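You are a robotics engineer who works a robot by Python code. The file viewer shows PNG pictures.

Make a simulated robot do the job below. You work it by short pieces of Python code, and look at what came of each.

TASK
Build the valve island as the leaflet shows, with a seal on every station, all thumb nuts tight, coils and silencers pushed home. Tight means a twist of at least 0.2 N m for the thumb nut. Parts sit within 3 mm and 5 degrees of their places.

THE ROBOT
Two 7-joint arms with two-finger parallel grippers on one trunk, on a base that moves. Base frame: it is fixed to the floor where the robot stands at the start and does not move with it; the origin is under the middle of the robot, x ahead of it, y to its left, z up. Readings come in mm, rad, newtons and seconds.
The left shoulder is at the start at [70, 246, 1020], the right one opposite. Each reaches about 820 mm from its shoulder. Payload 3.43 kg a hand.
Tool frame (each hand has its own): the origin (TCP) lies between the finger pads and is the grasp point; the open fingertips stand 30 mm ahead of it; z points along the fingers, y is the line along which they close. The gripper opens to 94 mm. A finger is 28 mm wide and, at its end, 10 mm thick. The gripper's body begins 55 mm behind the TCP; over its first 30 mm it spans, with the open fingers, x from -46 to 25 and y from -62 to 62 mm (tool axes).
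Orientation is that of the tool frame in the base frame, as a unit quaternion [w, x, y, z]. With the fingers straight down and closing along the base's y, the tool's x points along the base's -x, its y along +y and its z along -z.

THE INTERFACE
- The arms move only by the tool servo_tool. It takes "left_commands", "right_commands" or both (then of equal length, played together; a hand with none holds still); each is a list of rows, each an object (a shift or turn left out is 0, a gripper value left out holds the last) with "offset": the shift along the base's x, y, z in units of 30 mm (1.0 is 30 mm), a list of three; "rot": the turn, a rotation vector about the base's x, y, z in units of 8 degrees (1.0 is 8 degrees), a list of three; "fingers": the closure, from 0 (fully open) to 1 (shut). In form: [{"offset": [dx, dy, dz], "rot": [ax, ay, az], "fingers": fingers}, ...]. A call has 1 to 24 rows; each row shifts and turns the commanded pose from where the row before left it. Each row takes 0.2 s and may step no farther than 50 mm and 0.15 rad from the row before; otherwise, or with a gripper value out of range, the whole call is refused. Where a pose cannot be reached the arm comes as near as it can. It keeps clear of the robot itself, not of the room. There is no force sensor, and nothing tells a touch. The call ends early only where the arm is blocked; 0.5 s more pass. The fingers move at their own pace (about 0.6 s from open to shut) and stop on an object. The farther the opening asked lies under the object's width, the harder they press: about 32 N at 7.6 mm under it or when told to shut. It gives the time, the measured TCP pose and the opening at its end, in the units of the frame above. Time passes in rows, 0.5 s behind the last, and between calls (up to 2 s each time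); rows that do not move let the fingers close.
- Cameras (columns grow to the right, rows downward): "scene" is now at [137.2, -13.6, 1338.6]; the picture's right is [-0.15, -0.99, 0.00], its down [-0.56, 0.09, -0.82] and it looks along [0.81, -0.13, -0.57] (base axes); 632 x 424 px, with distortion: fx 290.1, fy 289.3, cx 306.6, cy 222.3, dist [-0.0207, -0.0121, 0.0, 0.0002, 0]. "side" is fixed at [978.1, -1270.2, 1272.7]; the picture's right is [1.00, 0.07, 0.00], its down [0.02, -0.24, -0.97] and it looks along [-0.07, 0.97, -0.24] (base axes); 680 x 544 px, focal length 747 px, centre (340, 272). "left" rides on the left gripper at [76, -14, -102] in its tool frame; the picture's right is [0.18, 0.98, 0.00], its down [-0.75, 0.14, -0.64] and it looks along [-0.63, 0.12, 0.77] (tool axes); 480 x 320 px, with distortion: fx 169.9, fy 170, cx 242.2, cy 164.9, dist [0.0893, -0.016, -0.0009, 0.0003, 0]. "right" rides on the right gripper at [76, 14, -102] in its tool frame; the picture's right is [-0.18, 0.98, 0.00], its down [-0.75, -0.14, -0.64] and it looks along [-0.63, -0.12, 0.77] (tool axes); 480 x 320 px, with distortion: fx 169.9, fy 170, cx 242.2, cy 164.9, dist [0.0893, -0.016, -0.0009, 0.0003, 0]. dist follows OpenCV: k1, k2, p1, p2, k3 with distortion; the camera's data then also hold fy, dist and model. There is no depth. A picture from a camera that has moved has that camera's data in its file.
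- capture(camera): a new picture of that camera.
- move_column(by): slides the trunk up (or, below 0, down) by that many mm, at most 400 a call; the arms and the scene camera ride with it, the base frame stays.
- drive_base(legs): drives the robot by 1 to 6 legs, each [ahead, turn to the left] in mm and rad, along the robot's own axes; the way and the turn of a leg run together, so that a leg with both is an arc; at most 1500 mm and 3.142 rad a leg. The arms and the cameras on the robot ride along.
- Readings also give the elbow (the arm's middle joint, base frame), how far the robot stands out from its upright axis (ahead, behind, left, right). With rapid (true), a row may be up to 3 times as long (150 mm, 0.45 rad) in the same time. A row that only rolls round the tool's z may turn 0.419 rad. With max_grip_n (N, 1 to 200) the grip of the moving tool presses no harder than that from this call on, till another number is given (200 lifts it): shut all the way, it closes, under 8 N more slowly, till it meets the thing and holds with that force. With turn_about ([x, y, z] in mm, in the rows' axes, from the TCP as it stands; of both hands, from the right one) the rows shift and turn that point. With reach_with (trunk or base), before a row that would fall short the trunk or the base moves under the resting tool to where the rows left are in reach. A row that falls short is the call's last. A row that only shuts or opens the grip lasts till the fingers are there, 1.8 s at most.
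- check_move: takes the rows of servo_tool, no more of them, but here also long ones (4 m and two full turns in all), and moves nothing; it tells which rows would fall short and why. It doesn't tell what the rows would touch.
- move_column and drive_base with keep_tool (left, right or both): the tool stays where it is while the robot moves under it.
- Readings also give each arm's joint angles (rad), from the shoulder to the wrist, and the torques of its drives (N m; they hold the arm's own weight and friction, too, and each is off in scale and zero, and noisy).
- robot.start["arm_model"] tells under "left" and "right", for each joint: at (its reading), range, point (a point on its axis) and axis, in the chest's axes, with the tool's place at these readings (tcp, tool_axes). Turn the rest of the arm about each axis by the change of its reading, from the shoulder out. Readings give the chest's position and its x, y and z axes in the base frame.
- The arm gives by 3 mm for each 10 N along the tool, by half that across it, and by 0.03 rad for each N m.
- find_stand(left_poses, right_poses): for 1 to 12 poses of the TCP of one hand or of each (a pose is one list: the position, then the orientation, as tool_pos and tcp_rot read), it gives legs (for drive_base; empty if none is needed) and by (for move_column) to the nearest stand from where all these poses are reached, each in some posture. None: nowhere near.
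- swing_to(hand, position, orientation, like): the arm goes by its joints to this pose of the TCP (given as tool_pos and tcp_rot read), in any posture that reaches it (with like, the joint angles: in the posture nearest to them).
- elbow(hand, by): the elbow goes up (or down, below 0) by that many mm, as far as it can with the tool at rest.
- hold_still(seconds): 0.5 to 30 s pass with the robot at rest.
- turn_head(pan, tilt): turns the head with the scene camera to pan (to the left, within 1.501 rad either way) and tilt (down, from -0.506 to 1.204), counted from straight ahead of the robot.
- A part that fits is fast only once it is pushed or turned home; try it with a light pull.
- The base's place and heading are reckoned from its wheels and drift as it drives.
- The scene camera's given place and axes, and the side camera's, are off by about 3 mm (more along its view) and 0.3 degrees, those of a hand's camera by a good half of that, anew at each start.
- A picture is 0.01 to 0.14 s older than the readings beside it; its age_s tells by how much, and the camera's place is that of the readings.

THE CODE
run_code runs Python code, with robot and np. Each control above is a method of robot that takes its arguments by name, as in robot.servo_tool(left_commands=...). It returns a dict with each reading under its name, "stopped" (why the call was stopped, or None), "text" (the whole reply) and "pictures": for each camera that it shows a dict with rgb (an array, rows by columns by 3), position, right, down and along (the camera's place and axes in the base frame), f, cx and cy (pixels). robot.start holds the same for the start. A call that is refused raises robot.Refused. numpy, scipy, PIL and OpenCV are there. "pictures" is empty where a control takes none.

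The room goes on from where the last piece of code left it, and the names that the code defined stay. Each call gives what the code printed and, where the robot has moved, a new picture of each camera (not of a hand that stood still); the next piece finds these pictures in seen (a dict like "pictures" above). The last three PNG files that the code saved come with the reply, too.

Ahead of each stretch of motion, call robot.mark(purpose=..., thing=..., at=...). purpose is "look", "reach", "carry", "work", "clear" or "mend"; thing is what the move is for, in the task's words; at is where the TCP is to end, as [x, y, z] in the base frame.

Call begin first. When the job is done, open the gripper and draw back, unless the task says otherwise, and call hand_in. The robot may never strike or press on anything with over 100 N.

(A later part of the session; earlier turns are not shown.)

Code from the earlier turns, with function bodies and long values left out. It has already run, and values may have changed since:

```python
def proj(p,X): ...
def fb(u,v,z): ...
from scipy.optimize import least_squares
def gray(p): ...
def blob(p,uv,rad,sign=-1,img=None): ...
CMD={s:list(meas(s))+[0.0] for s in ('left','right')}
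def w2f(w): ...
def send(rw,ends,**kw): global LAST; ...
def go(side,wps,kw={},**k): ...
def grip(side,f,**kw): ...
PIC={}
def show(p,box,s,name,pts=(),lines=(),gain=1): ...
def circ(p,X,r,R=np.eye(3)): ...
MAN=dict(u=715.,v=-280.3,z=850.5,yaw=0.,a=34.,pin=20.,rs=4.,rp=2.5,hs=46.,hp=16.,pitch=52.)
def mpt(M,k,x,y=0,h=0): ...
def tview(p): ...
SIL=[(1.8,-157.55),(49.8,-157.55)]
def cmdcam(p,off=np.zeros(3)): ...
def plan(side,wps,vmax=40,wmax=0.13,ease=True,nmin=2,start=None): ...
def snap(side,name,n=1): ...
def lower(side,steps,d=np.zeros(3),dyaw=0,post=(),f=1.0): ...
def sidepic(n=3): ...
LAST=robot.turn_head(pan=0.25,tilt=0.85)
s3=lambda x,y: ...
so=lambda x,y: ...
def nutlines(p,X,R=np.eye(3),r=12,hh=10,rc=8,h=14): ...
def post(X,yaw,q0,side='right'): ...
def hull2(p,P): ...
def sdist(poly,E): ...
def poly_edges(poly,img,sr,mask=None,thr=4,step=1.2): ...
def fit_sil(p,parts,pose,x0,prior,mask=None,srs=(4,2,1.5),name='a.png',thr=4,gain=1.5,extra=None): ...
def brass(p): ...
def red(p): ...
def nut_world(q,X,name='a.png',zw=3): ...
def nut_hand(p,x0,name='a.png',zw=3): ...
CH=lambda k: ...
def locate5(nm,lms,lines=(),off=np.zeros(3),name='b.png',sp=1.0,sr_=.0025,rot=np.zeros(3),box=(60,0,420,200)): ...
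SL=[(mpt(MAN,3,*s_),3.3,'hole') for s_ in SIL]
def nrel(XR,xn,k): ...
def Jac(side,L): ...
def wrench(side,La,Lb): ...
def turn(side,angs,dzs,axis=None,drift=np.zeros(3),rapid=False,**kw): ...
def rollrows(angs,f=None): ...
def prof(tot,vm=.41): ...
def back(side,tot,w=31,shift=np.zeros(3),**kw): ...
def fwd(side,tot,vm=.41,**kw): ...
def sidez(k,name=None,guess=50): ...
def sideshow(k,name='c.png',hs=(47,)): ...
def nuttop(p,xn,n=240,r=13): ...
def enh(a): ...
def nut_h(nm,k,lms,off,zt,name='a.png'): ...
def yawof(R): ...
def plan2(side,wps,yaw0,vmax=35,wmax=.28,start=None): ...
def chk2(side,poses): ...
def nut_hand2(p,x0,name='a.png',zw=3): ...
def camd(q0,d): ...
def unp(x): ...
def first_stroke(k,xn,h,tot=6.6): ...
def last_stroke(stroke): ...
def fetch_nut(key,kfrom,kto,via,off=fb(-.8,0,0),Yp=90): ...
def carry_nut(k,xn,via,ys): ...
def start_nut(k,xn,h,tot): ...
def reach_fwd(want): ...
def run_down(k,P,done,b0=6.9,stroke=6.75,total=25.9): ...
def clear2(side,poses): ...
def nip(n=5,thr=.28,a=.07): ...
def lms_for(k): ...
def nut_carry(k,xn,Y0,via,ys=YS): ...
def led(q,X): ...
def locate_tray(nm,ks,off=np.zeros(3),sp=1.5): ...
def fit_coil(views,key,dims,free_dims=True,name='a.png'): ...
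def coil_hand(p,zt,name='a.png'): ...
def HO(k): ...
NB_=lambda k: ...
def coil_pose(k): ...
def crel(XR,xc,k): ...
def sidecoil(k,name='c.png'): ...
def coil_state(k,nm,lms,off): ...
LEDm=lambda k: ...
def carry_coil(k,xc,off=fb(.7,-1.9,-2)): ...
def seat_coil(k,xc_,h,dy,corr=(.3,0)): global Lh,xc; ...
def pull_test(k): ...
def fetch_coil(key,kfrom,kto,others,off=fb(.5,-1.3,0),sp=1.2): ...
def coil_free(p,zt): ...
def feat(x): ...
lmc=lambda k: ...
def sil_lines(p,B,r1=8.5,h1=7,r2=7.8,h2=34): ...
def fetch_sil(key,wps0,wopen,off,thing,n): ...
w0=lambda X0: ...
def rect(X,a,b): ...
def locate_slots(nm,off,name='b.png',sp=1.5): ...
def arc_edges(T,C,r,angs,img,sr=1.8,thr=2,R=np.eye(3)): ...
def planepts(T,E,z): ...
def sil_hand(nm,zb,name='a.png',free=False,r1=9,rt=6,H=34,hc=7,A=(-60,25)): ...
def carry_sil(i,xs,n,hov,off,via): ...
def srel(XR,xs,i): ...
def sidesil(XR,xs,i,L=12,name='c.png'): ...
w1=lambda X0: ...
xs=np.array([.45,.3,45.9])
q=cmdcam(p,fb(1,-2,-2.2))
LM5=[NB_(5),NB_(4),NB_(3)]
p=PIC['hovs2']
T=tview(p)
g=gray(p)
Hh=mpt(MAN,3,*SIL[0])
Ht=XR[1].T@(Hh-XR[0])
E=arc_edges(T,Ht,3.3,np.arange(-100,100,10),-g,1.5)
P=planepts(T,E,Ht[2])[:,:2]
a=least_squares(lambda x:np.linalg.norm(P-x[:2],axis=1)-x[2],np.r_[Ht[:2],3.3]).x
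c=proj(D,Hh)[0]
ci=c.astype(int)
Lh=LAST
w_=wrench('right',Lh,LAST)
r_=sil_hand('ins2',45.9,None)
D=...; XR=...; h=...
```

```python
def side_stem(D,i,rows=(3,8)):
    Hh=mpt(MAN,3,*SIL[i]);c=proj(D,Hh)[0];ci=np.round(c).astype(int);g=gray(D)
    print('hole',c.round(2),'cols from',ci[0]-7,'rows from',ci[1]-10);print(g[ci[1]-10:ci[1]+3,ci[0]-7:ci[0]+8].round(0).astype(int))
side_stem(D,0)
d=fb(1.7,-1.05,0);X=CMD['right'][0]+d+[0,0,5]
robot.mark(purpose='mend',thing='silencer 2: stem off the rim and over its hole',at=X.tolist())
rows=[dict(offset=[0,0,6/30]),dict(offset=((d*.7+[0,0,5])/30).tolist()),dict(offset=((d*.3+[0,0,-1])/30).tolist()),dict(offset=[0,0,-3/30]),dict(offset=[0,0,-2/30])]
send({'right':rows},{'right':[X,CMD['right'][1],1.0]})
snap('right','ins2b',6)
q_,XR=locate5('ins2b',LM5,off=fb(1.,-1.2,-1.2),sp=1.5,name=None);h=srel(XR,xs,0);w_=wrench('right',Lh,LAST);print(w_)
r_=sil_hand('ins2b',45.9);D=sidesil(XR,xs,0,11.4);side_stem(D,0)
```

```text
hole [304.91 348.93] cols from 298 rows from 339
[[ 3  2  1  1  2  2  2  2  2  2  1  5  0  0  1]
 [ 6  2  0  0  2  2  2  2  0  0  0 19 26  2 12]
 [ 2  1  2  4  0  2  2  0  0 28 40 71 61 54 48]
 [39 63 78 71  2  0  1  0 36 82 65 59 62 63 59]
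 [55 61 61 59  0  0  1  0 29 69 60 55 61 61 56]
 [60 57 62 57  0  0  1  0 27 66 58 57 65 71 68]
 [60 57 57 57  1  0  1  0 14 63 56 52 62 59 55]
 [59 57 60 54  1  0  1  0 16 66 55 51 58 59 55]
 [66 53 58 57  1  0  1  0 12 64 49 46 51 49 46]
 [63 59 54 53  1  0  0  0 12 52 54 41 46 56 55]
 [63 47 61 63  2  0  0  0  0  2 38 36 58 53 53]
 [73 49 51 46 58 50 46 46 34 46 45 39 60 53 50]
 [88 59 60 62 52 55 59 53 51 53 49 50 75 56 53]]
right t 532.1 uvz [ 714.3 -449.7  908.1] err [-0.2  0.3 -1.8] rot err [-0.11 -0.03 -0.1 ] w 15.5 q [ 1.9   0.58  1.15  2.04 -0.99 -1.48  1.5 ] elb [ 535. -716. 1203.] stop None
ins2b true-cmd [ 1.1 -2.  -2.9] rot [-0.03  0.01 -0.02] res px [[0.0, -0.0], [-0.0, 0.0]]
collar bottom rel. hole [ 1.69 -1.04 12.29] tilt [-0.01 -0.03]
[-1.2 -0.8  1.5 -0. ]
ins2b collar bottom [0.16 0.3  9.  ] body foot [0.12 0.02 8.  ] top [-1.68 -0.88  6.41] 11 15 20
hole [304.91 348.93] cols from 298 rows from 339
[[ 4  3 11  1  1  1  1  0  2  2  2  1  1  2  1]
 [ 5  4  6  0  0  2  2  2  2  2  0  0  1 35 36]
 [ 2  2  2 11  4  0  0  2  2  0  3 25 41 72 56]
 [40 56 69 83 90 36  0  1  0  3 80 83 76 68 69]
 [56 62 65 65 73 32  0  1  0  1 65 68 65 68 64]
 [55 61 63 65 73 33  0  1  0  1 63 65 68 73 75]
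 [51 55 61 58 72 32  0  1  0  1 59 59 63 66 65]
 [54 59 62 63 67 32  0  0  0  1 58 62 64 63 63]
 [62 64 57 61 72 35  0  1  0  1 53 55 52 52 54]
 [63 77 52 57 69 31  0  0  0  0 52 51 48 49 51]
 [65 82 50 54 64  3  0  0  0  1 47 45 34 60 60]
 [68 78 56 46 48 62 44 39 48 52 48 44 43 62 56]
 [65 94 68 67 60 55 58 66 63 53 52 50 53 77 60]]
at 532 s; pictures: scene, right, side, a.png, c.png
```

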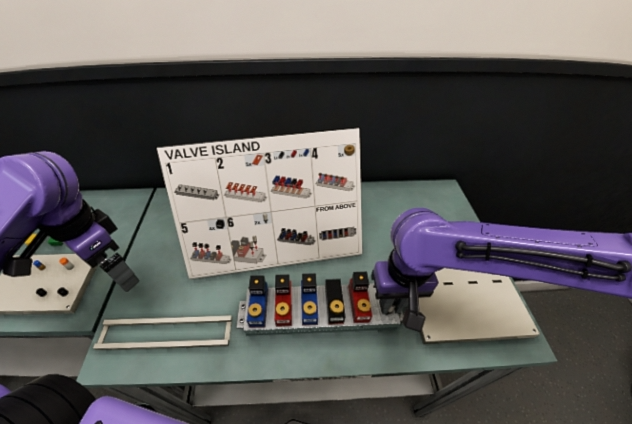

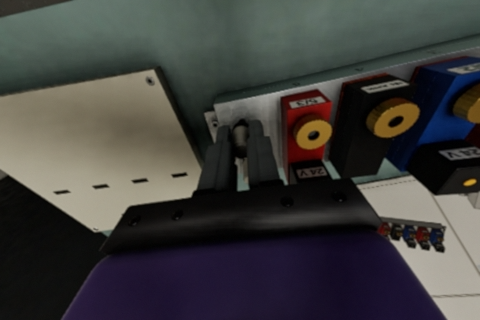

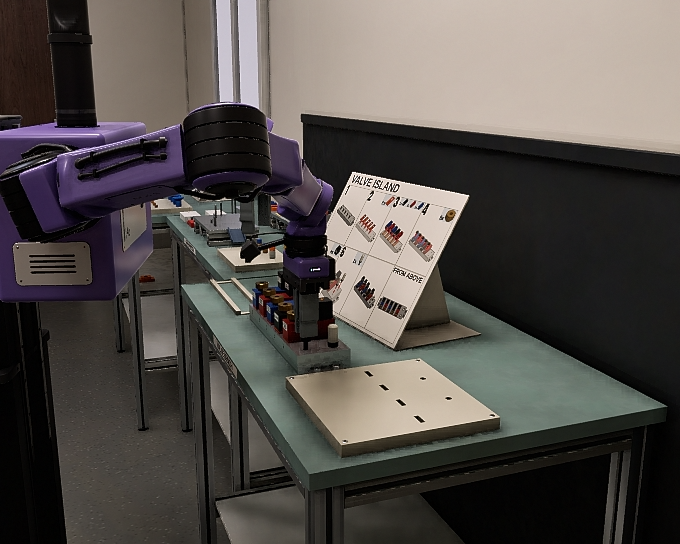

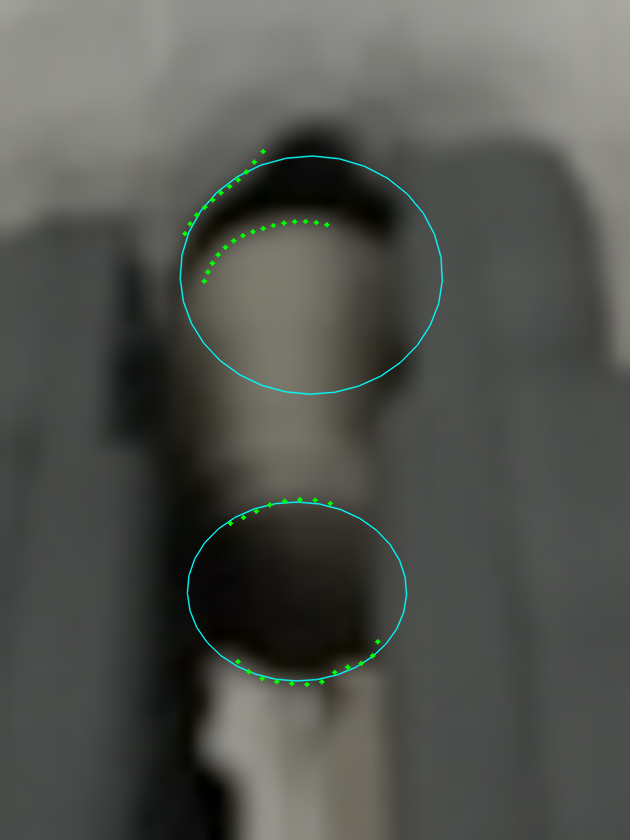

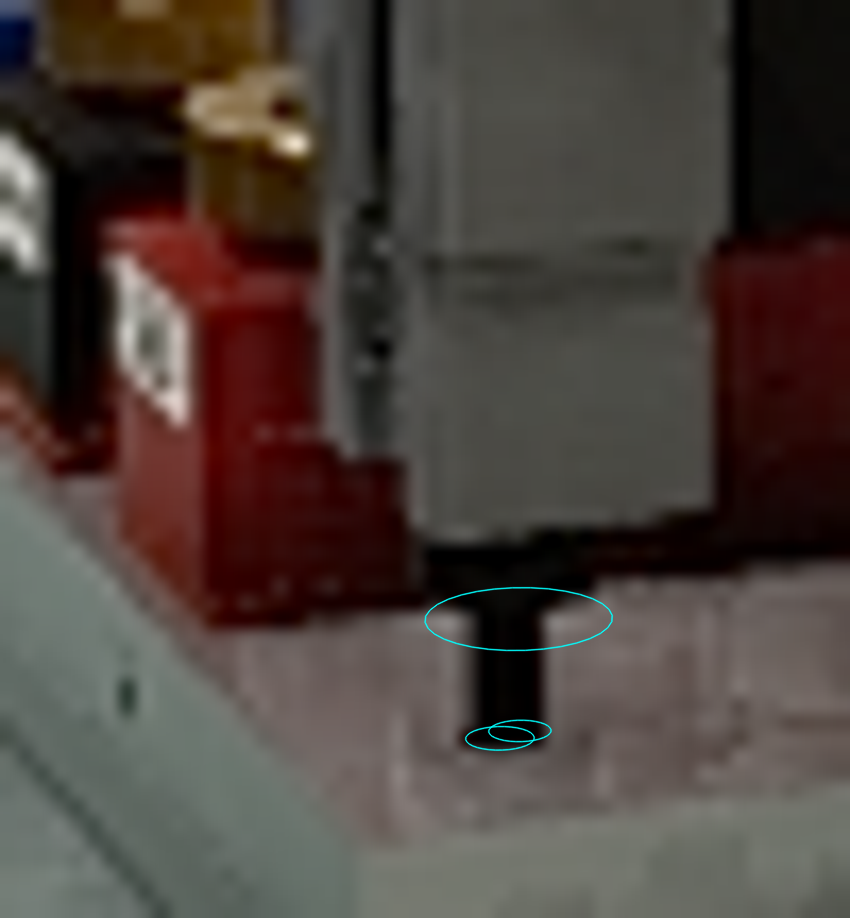

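```python
robot.mark(purpose='carry',thing='silencer 2 into its hole in the manifold',at=(CMD['right'][0]-[0,0,7]).tolist())
lower('right',[.3,2,2.7,2],d=fb(0,.85,0))
snap('right','ins2c',6)
q_,XR=locate5('ins2c',LM5,off=fb(1.1,-1.8,-1.2),sp=1.5,name=None);h=srel(XR,xs,0);w_=wrench('right',Lh,LAST);print(w_)
r_=sil_hand('ins2c',45.9,None);D=sidesil(XR,xs,0,11.4,'a.png');side_stem(D,0)
if h[2]<9.3 and w_[2]>-9 and abs(r_[1][0]-.1)<.6:
    robot.mark(purpose='work',thing='push silencer 2 home',at=(CMD['right'][0]-[0,0,h[2]+3]).tolist())
    lower('right',list(np.array([.22,.3,.25,.15,.08])*(h[2]+11.5)))
    snap('right','homes2',6)
    q_,XR=locate5('homes2',LM5,off=fb(1.3,-1.6,7),sp=2,box=(120,0,480,200));h=srel(XR,xs,0);print(LAST['right_joint torques'],wrench('right',Lh,LAST))
    sil_hand('homes2',45.9,None);D=sidesil(XR,xs,0,11.4)
else: print('NOT IN')
```

```text
right t 533.3 uvz [ 714.1 -449.4  904. ] err [-0.4 -0.2  1.1] rot err [-0.25  0.06 -0.22] w 15.5 q [ 1.9   0.58  1.14  2.03 -1.   -1.47  1.5 ] elb [ 539. -713. 1201.] stop None
ins2c true-cmd [ 1.  -1.7 -1.2] rot [ 0.01  0.   -0.01] res px [[-0.0, -0.0], [0.0, 0.0]]
collar bottom rel. hole [1.58 0.13 6.98] tilt [-0.    0.01]
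[ 1.3   0.5  -4.2  -0.01]
ins2c collar bottom [0.21 0.41 9.  ] body foot [ 0.04 -0.1   8.  ] top [-1.59 -1.02  6.26] 17 15 20
hole [304.91 348.93] cols from 298 rows from 339
[[ 2  4 45 45 46 42 43 43 43 44 30 30 21  8 10]
 [ 3  3 11  0  0  0  0  0  0  0  0  0  0 35 45]
 [ 2  5  1  0  0  0  0  0  0  0  0  0  4 90 71]
 [40 73  2  0  1  1  1  1  1  1  0  0  3 87 70]
 [55 49 27  1  0  1  2  1  2  0  0  0 29 78 62]
 [50 63 62 65 18  0  0  4  0  0 32 46 75 77 70]
 [54 66 61 65 84  7  0  1  0  3 81 63 63 66 68]
 [50 63 60 62 75  3  0  1  0  1 69 58 61 65 65]
 [56 59 56 58 76  4  0  1  0  1 65 52 49 53 59]
 [74 72 55 57 70  2  0  0  0  1 60 49 47 56 58]
 [70 68 64 56 59  2  0  0  0  2 60 51 43 55 53]
 [69 62 66 54 57 63 42 39 45 57 54 52 45 51 45]
 [68 73 61 65 59 60 62 68 62 54 54 49 44 70 64]]
right t 534.6 uvz [ 714.  -449.7  892.6] err [-0.4 -0.6  8.2] rot err [-0.34 -0.08 -0.22] w 15.5 q [ 1.88  0.56  1.13  2.02 -1.03 -1.44  1.5 ] elb [ 544. -713. 1196.] stop None
homes2 true-cmd [ 1.  -1.6  6.5] rot [-0.01  0.01  0.  ] res px [[0.0, 0.0], [-0.0, -0.0]]
collar bottom rel. hole [ 1.55  0.19 -3.83] tilt [-0.01 -0.01]
[7.06, -1.97, 2.24, -1.2, -0.49, 0.46, -0.02] [  4.1    2.4  -19.5    0.03]
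homes2 collar bottom [-0.09 -0.07  9.  ] body foot [-0.26  0.09  8.  ] top [-1.53 -0.81  6.31] 17 15 25
at 535 s; pictures: scene, right, side, a.png, b.png, c.png
```

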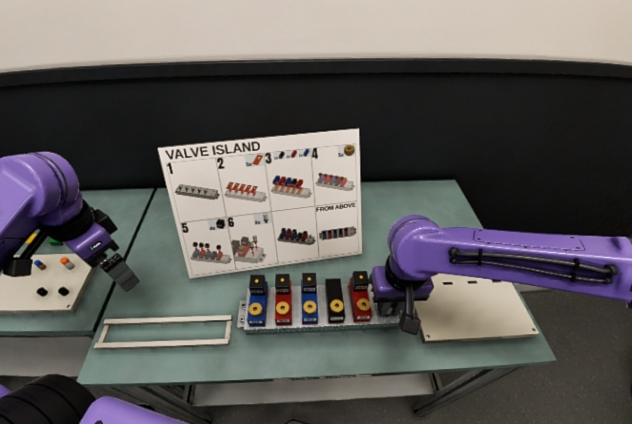

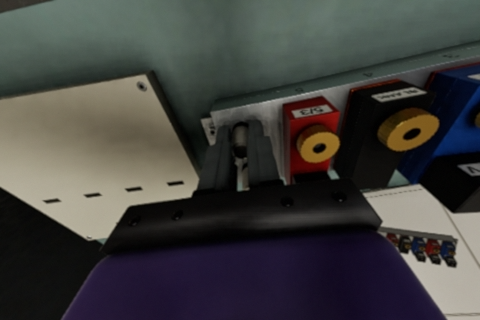

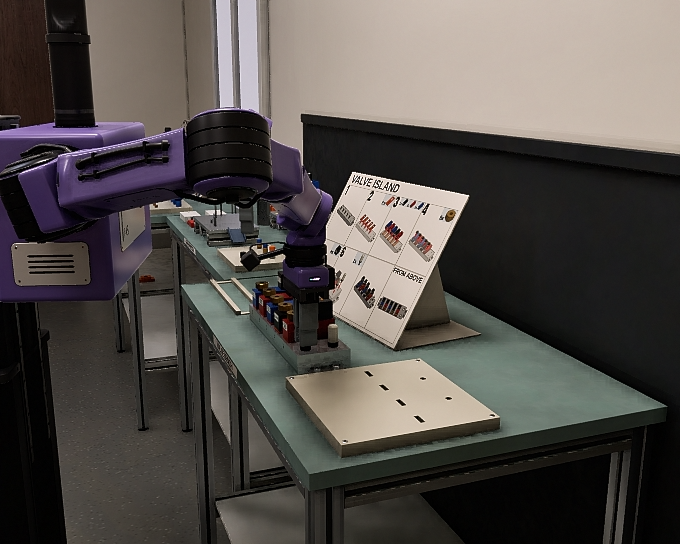

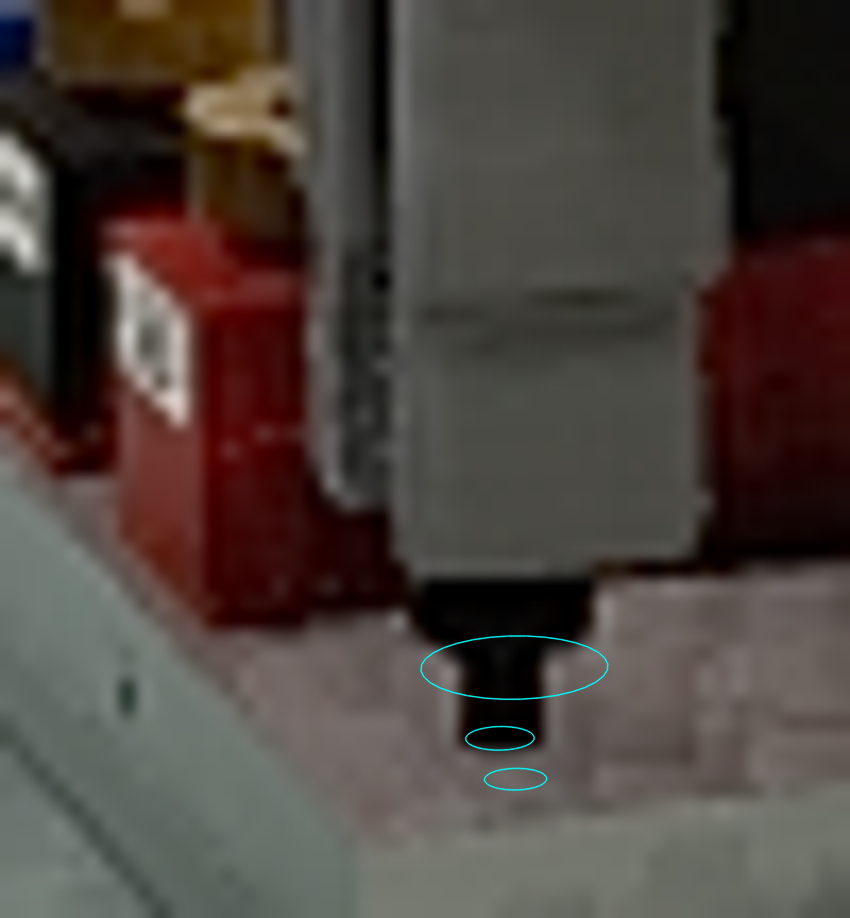

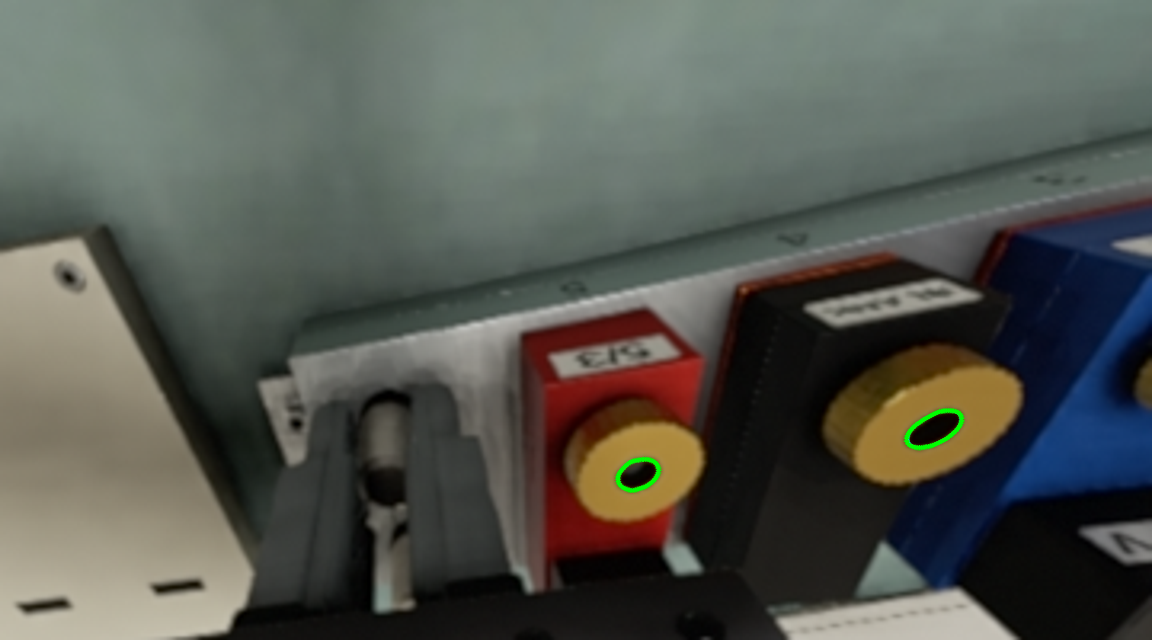

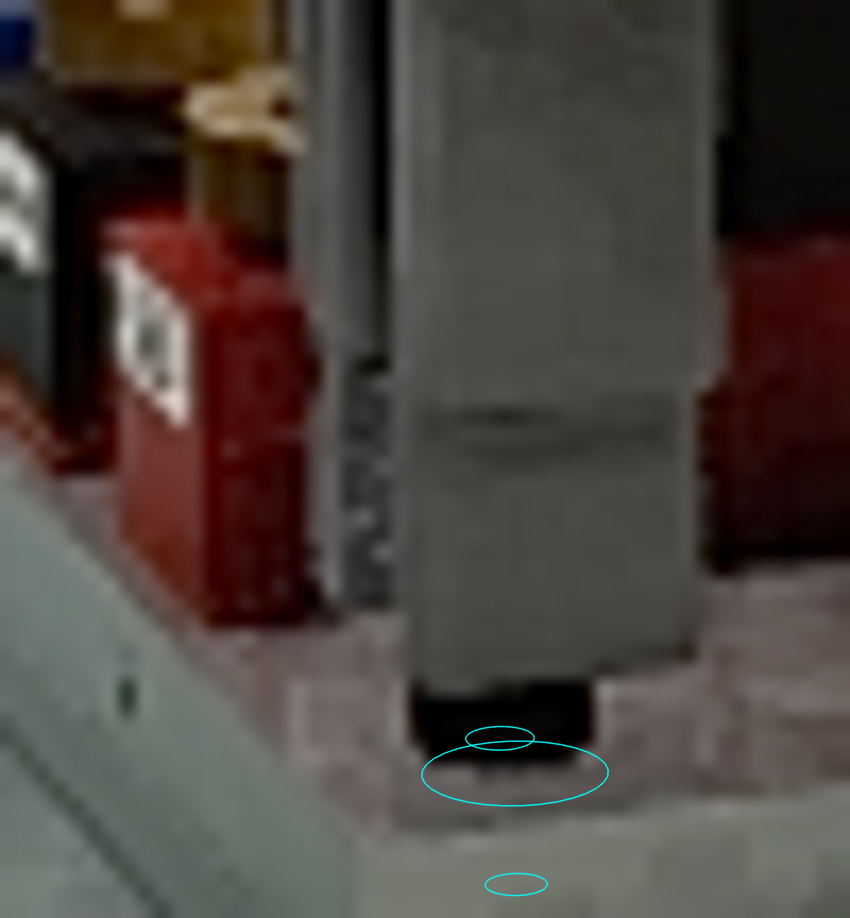

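```python
robot.mark(purpose='work',thing='light pull on silencer 2',at=(CMD['right'][0]+[0,0,13]).tolist())
lower('right',[-6,-4.4,-2.6])
snap('right','pulls2',6)
q_,XR=locate5('pulls2',LM5,off=fb(1.1,-2.0,-6),sp=2,name=None);h=srel(XR,xs,0);print(LAST['right_joint torques'],wrench('right',Lh,LAST))
sil_hand('pulls2',45.9,None);D=sidesil(XR,xs,0,11.4)
```

```text
right t 535.4 uvz [ 714.2 -449.8  892.7] err [-0.2 -0.6 -4.7] rot err [-0.25  0.06  0.01] w 15.5 q [ 1.89  0.57  1.12  2.03 -1.03 -1.44  1.5 ] elb [ 541. -712. 1194.] stop None
pulls2 true-cmd [ 1.  -1.9 -6.1] rot [ 0.02  0.   -0.02] res px [[-0.0, -0.1], [0.0, 0.0]]
collar bottom rel. hole [ 1.63 -0.05 -3.36] tilt [-0.    0.02]
[16.63, 1.26, 10.21, -1.73, -0.13, -0.14, -0.03] [-0.1  -1.2  10.7   0.03]
pulls2 collar bottom [-0.05  0.02  9.  ] body foot [-0.3   0.09  8.  ] top [-1.64 -0.89  6.29] 17 15 20
at 535 s; pictures: scene, side, c.png
```

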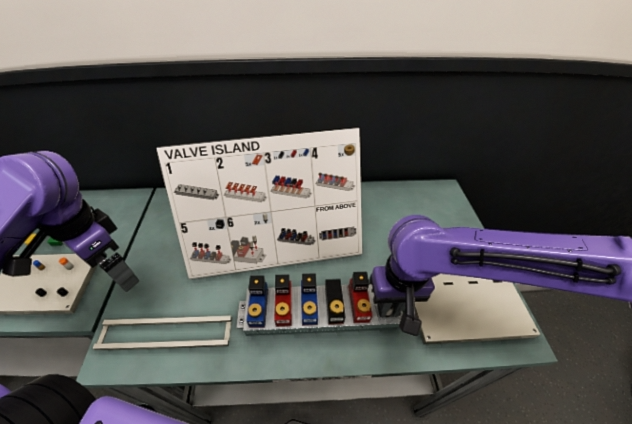

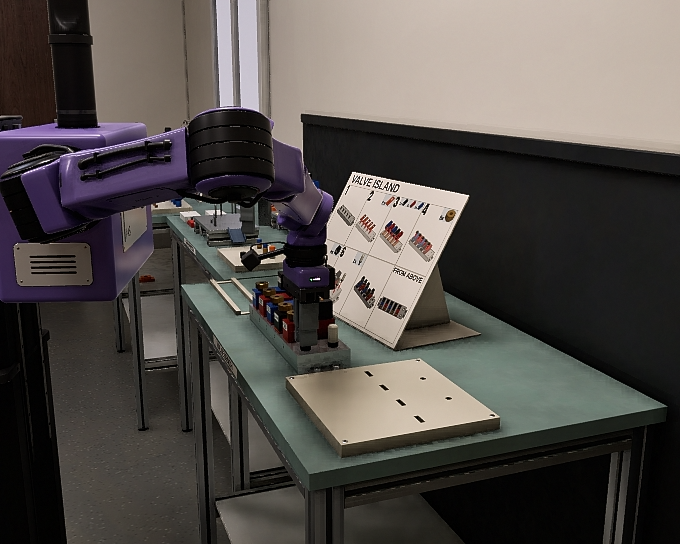

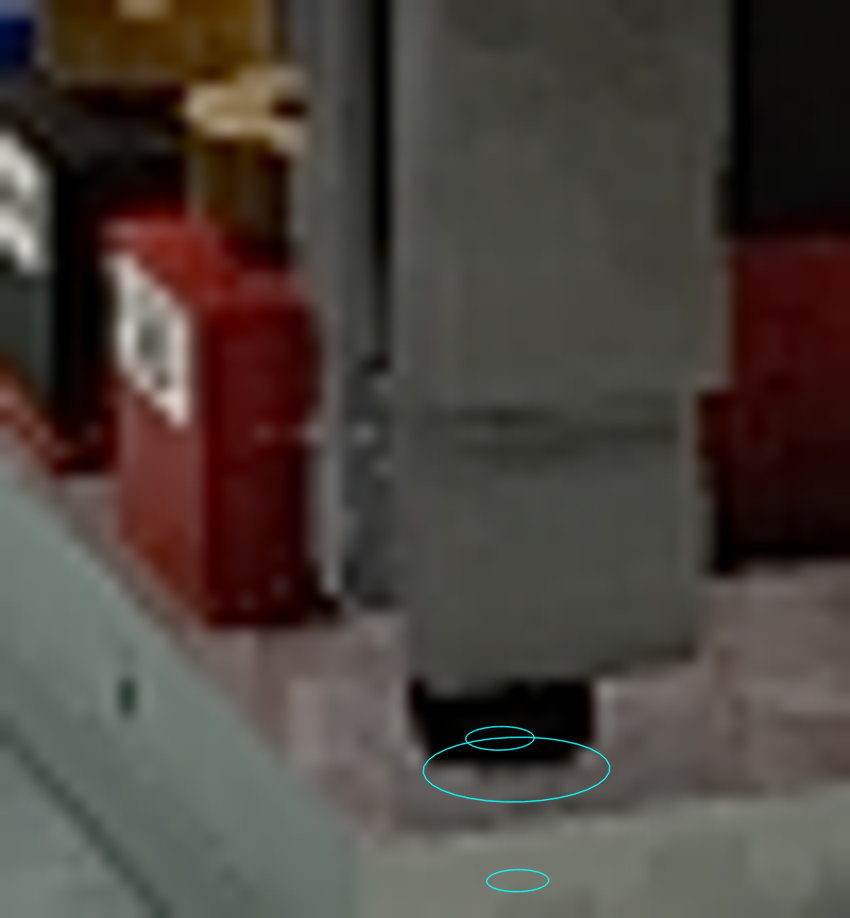

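```python
X0=CMD['right'][0].copy();Xe=fb(680,-560,1020)
wp=[(X0+[0,0,32],None,None,18),(fb(704,-480,975),None,w2f(45)),(Xe,None,0.0)]
rows,e=plan('right',wp,vmax=38,start=[X0,CMD['right'][1],w2f(28)]);t=robot.check_move(right_commands=rows)['text'];print(len(rows),t);assert 'every' in t
robot.mark(purpose='clear',thing='finished valve island',at=Xe.tolist())
grip('right',w2f(28))
go('right',wp,vmax=38)
snap('right','final',8);D=sidepic(12)
S_=dict(robot.capture(camera='scene')['pictures']['scene']);S_['rgb']=np.mean([robot.capture(camera='scene')['pictures']['scene']['rgb'] for i in range(10)],0)
show(S_,(145,120,415,345),4.5,'a.png',gain=1.3)
L_=[]
for k in (1,2,3,5): L_.append(circ(D,coil_pose(k)[0]+[0,0,31.8],2.5))
for i in (0,1): L_+= [circ(D,mpt(MAN,3,*SIL[i]),8.5),circ(D,mpt(MAN,3,*SIL[i])+[0,0,33],6)]
show(D,(240,260,360,380),8,'c.png',lines=L_,gain=1.7)
show(PIC['final'],(230,40,480,200),5,'b.png',gain=1.4)
```

```text
8 every row is in reach
right t 536.2 uvz [ 714.4 -450.5  897.8] err [-0.  -1.4  0.4] rot err [ 0.08 -0.34 -0.1 ] w 27.5 q [ 1.9   0.57  1.12  2.04 -1.03 -1.44  1.5 ] elb [ 539. -712. 1200.] stop None
right t 538.2 uvz [ 680.3 -559.4 1017. ] err [ 0.3  0.6 -3. ] rot err [-0.11 -0.03 -0.1 ] w 94.0 q [ 2.17  0.99  1.17  2.15 -0.68 -1.81  1.35] elb [ 423. -776. 1225.] stop None
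at 538 s; pictures: scene, right, side, a.png, c.png, b.png
```

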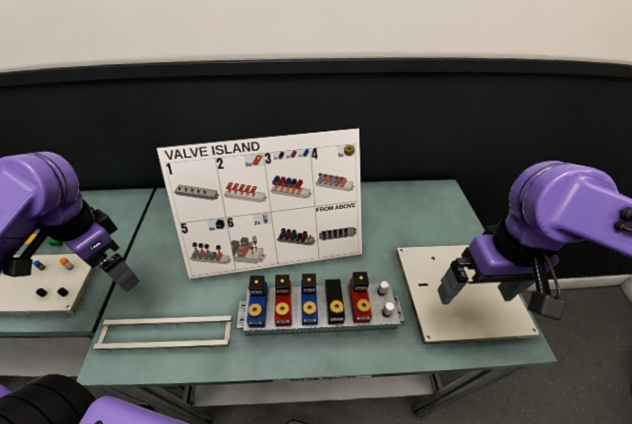

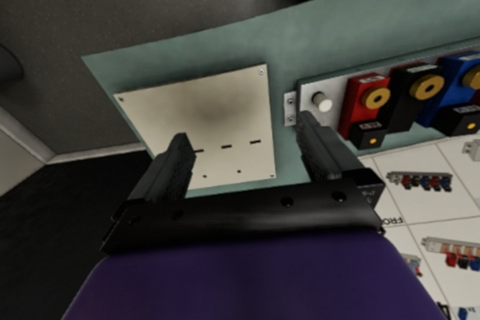

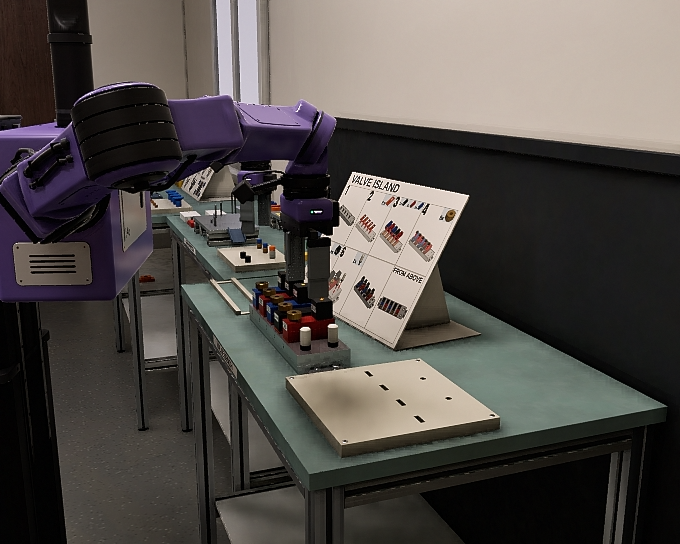

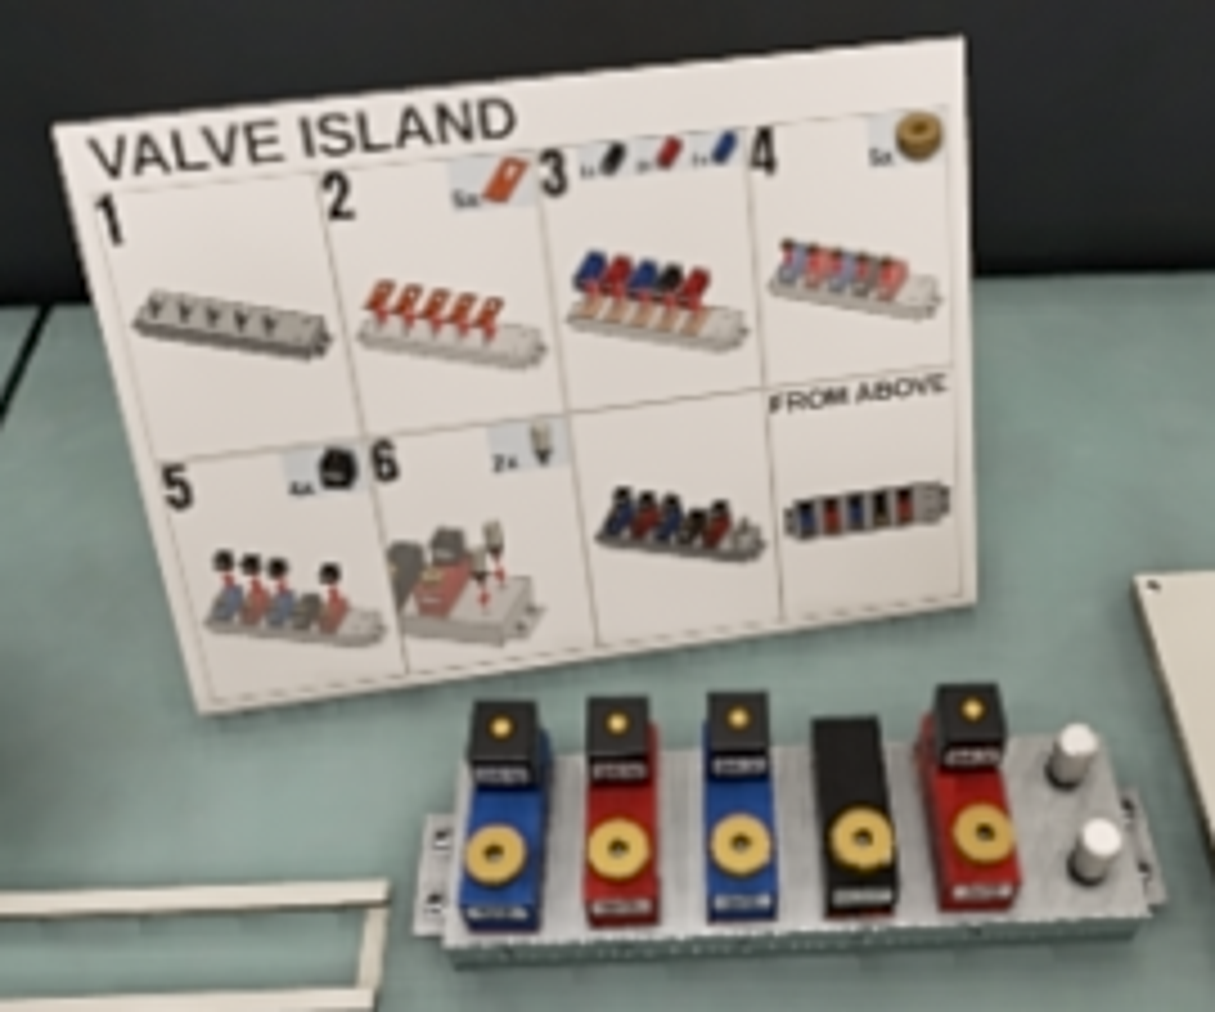

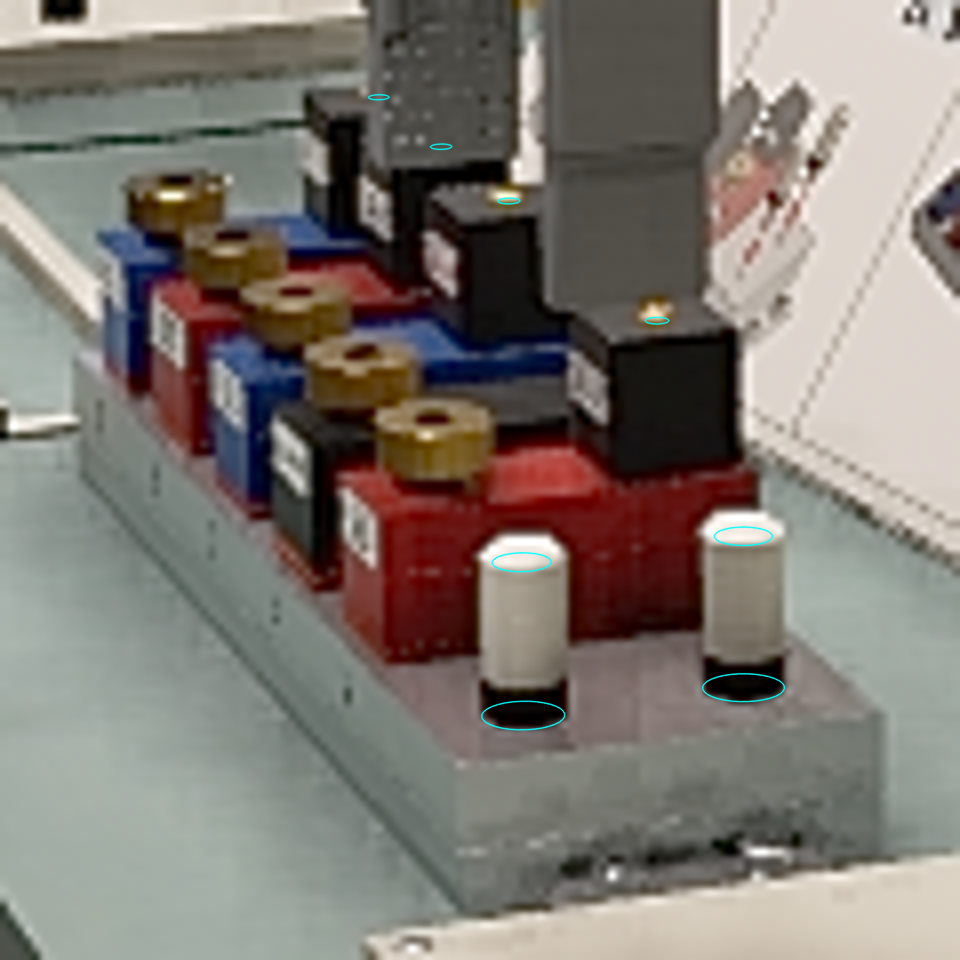

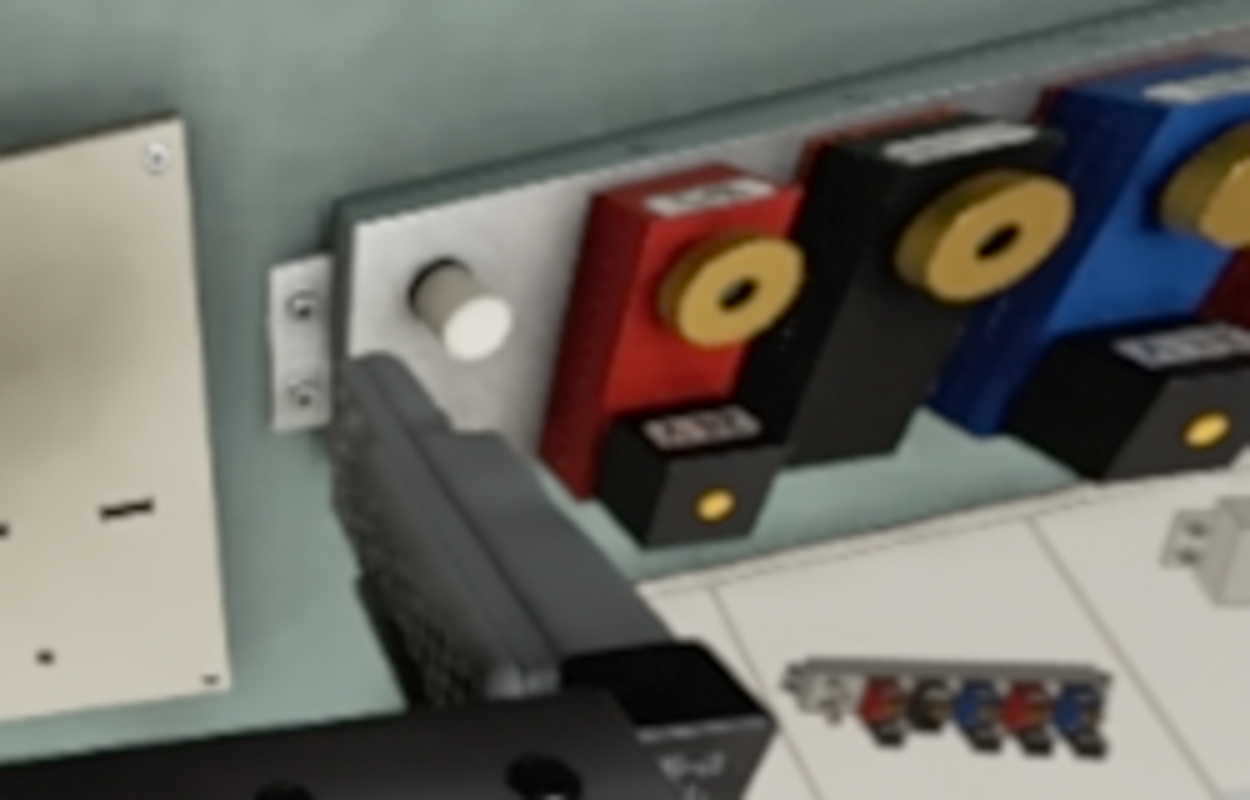

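```python
gy=red(S_)-S_['rgb'][...,2]*.7
g0={1:(256.3,281.3),2:(282.2,280.3),3:(309,279.3),5:(361,277.3)};n0={1:(254.8,309.3),2:(282.3,308.3),3:(309.4,307.3),4:(336.3,306),5:(363.3,304.7)}
uvL={k:blob(S_,g0[k],2.6,1,gy)[0] for k in g0};uvN={k:blob(S_,n0[k],2.6,-1,gy)[0] for k in n0}
XL=np.array([coil_pose(k)[0]+[0,0,31.8] for k in g0]);XN=np.array([NB_(k)[0] for k in n0]);X_=np.vstack([XL,XN]);u_=np.array(list(uvL.values())+list(uvN.values()))
s=least_squares(lambda d:np.r_[(proj(camd(S_,d),X_)-u_).ravel()/.2,d[:3]/8,d[3:]/.01],np.zeros(6),x_scale='jac')
q=camd(S_,s.x);print('residual px (LEDs 1,2,3,5, nuts 1-5)',(u_-proj(q,X_)).round(2).tolist());print('px per mm of height',(proj(q,XL[0]+[0,0,1])-proj(q,XL[0])).round(2))
print(LAST['left_grip_width'],LAST['right_grip_width'])
```

```text
residual px (LEDs 1,2,3,5, nuts 1-5) [[0.1, -0.07], [-0.13, 0.04], [0.16, -0.1], [-0.1, -0.09], [-0.1, 0.03], [0.1, 0.04], [-0.04, 0.06], [-0.05, 0.01], [0.06, 0.07]]
px per mm of height [[-0.07 -0.26]]
91.8 94.0
at 538 s; pictures: none, as the robot has not moved
```

Request:
hand_in()

```text
Handed in.
```

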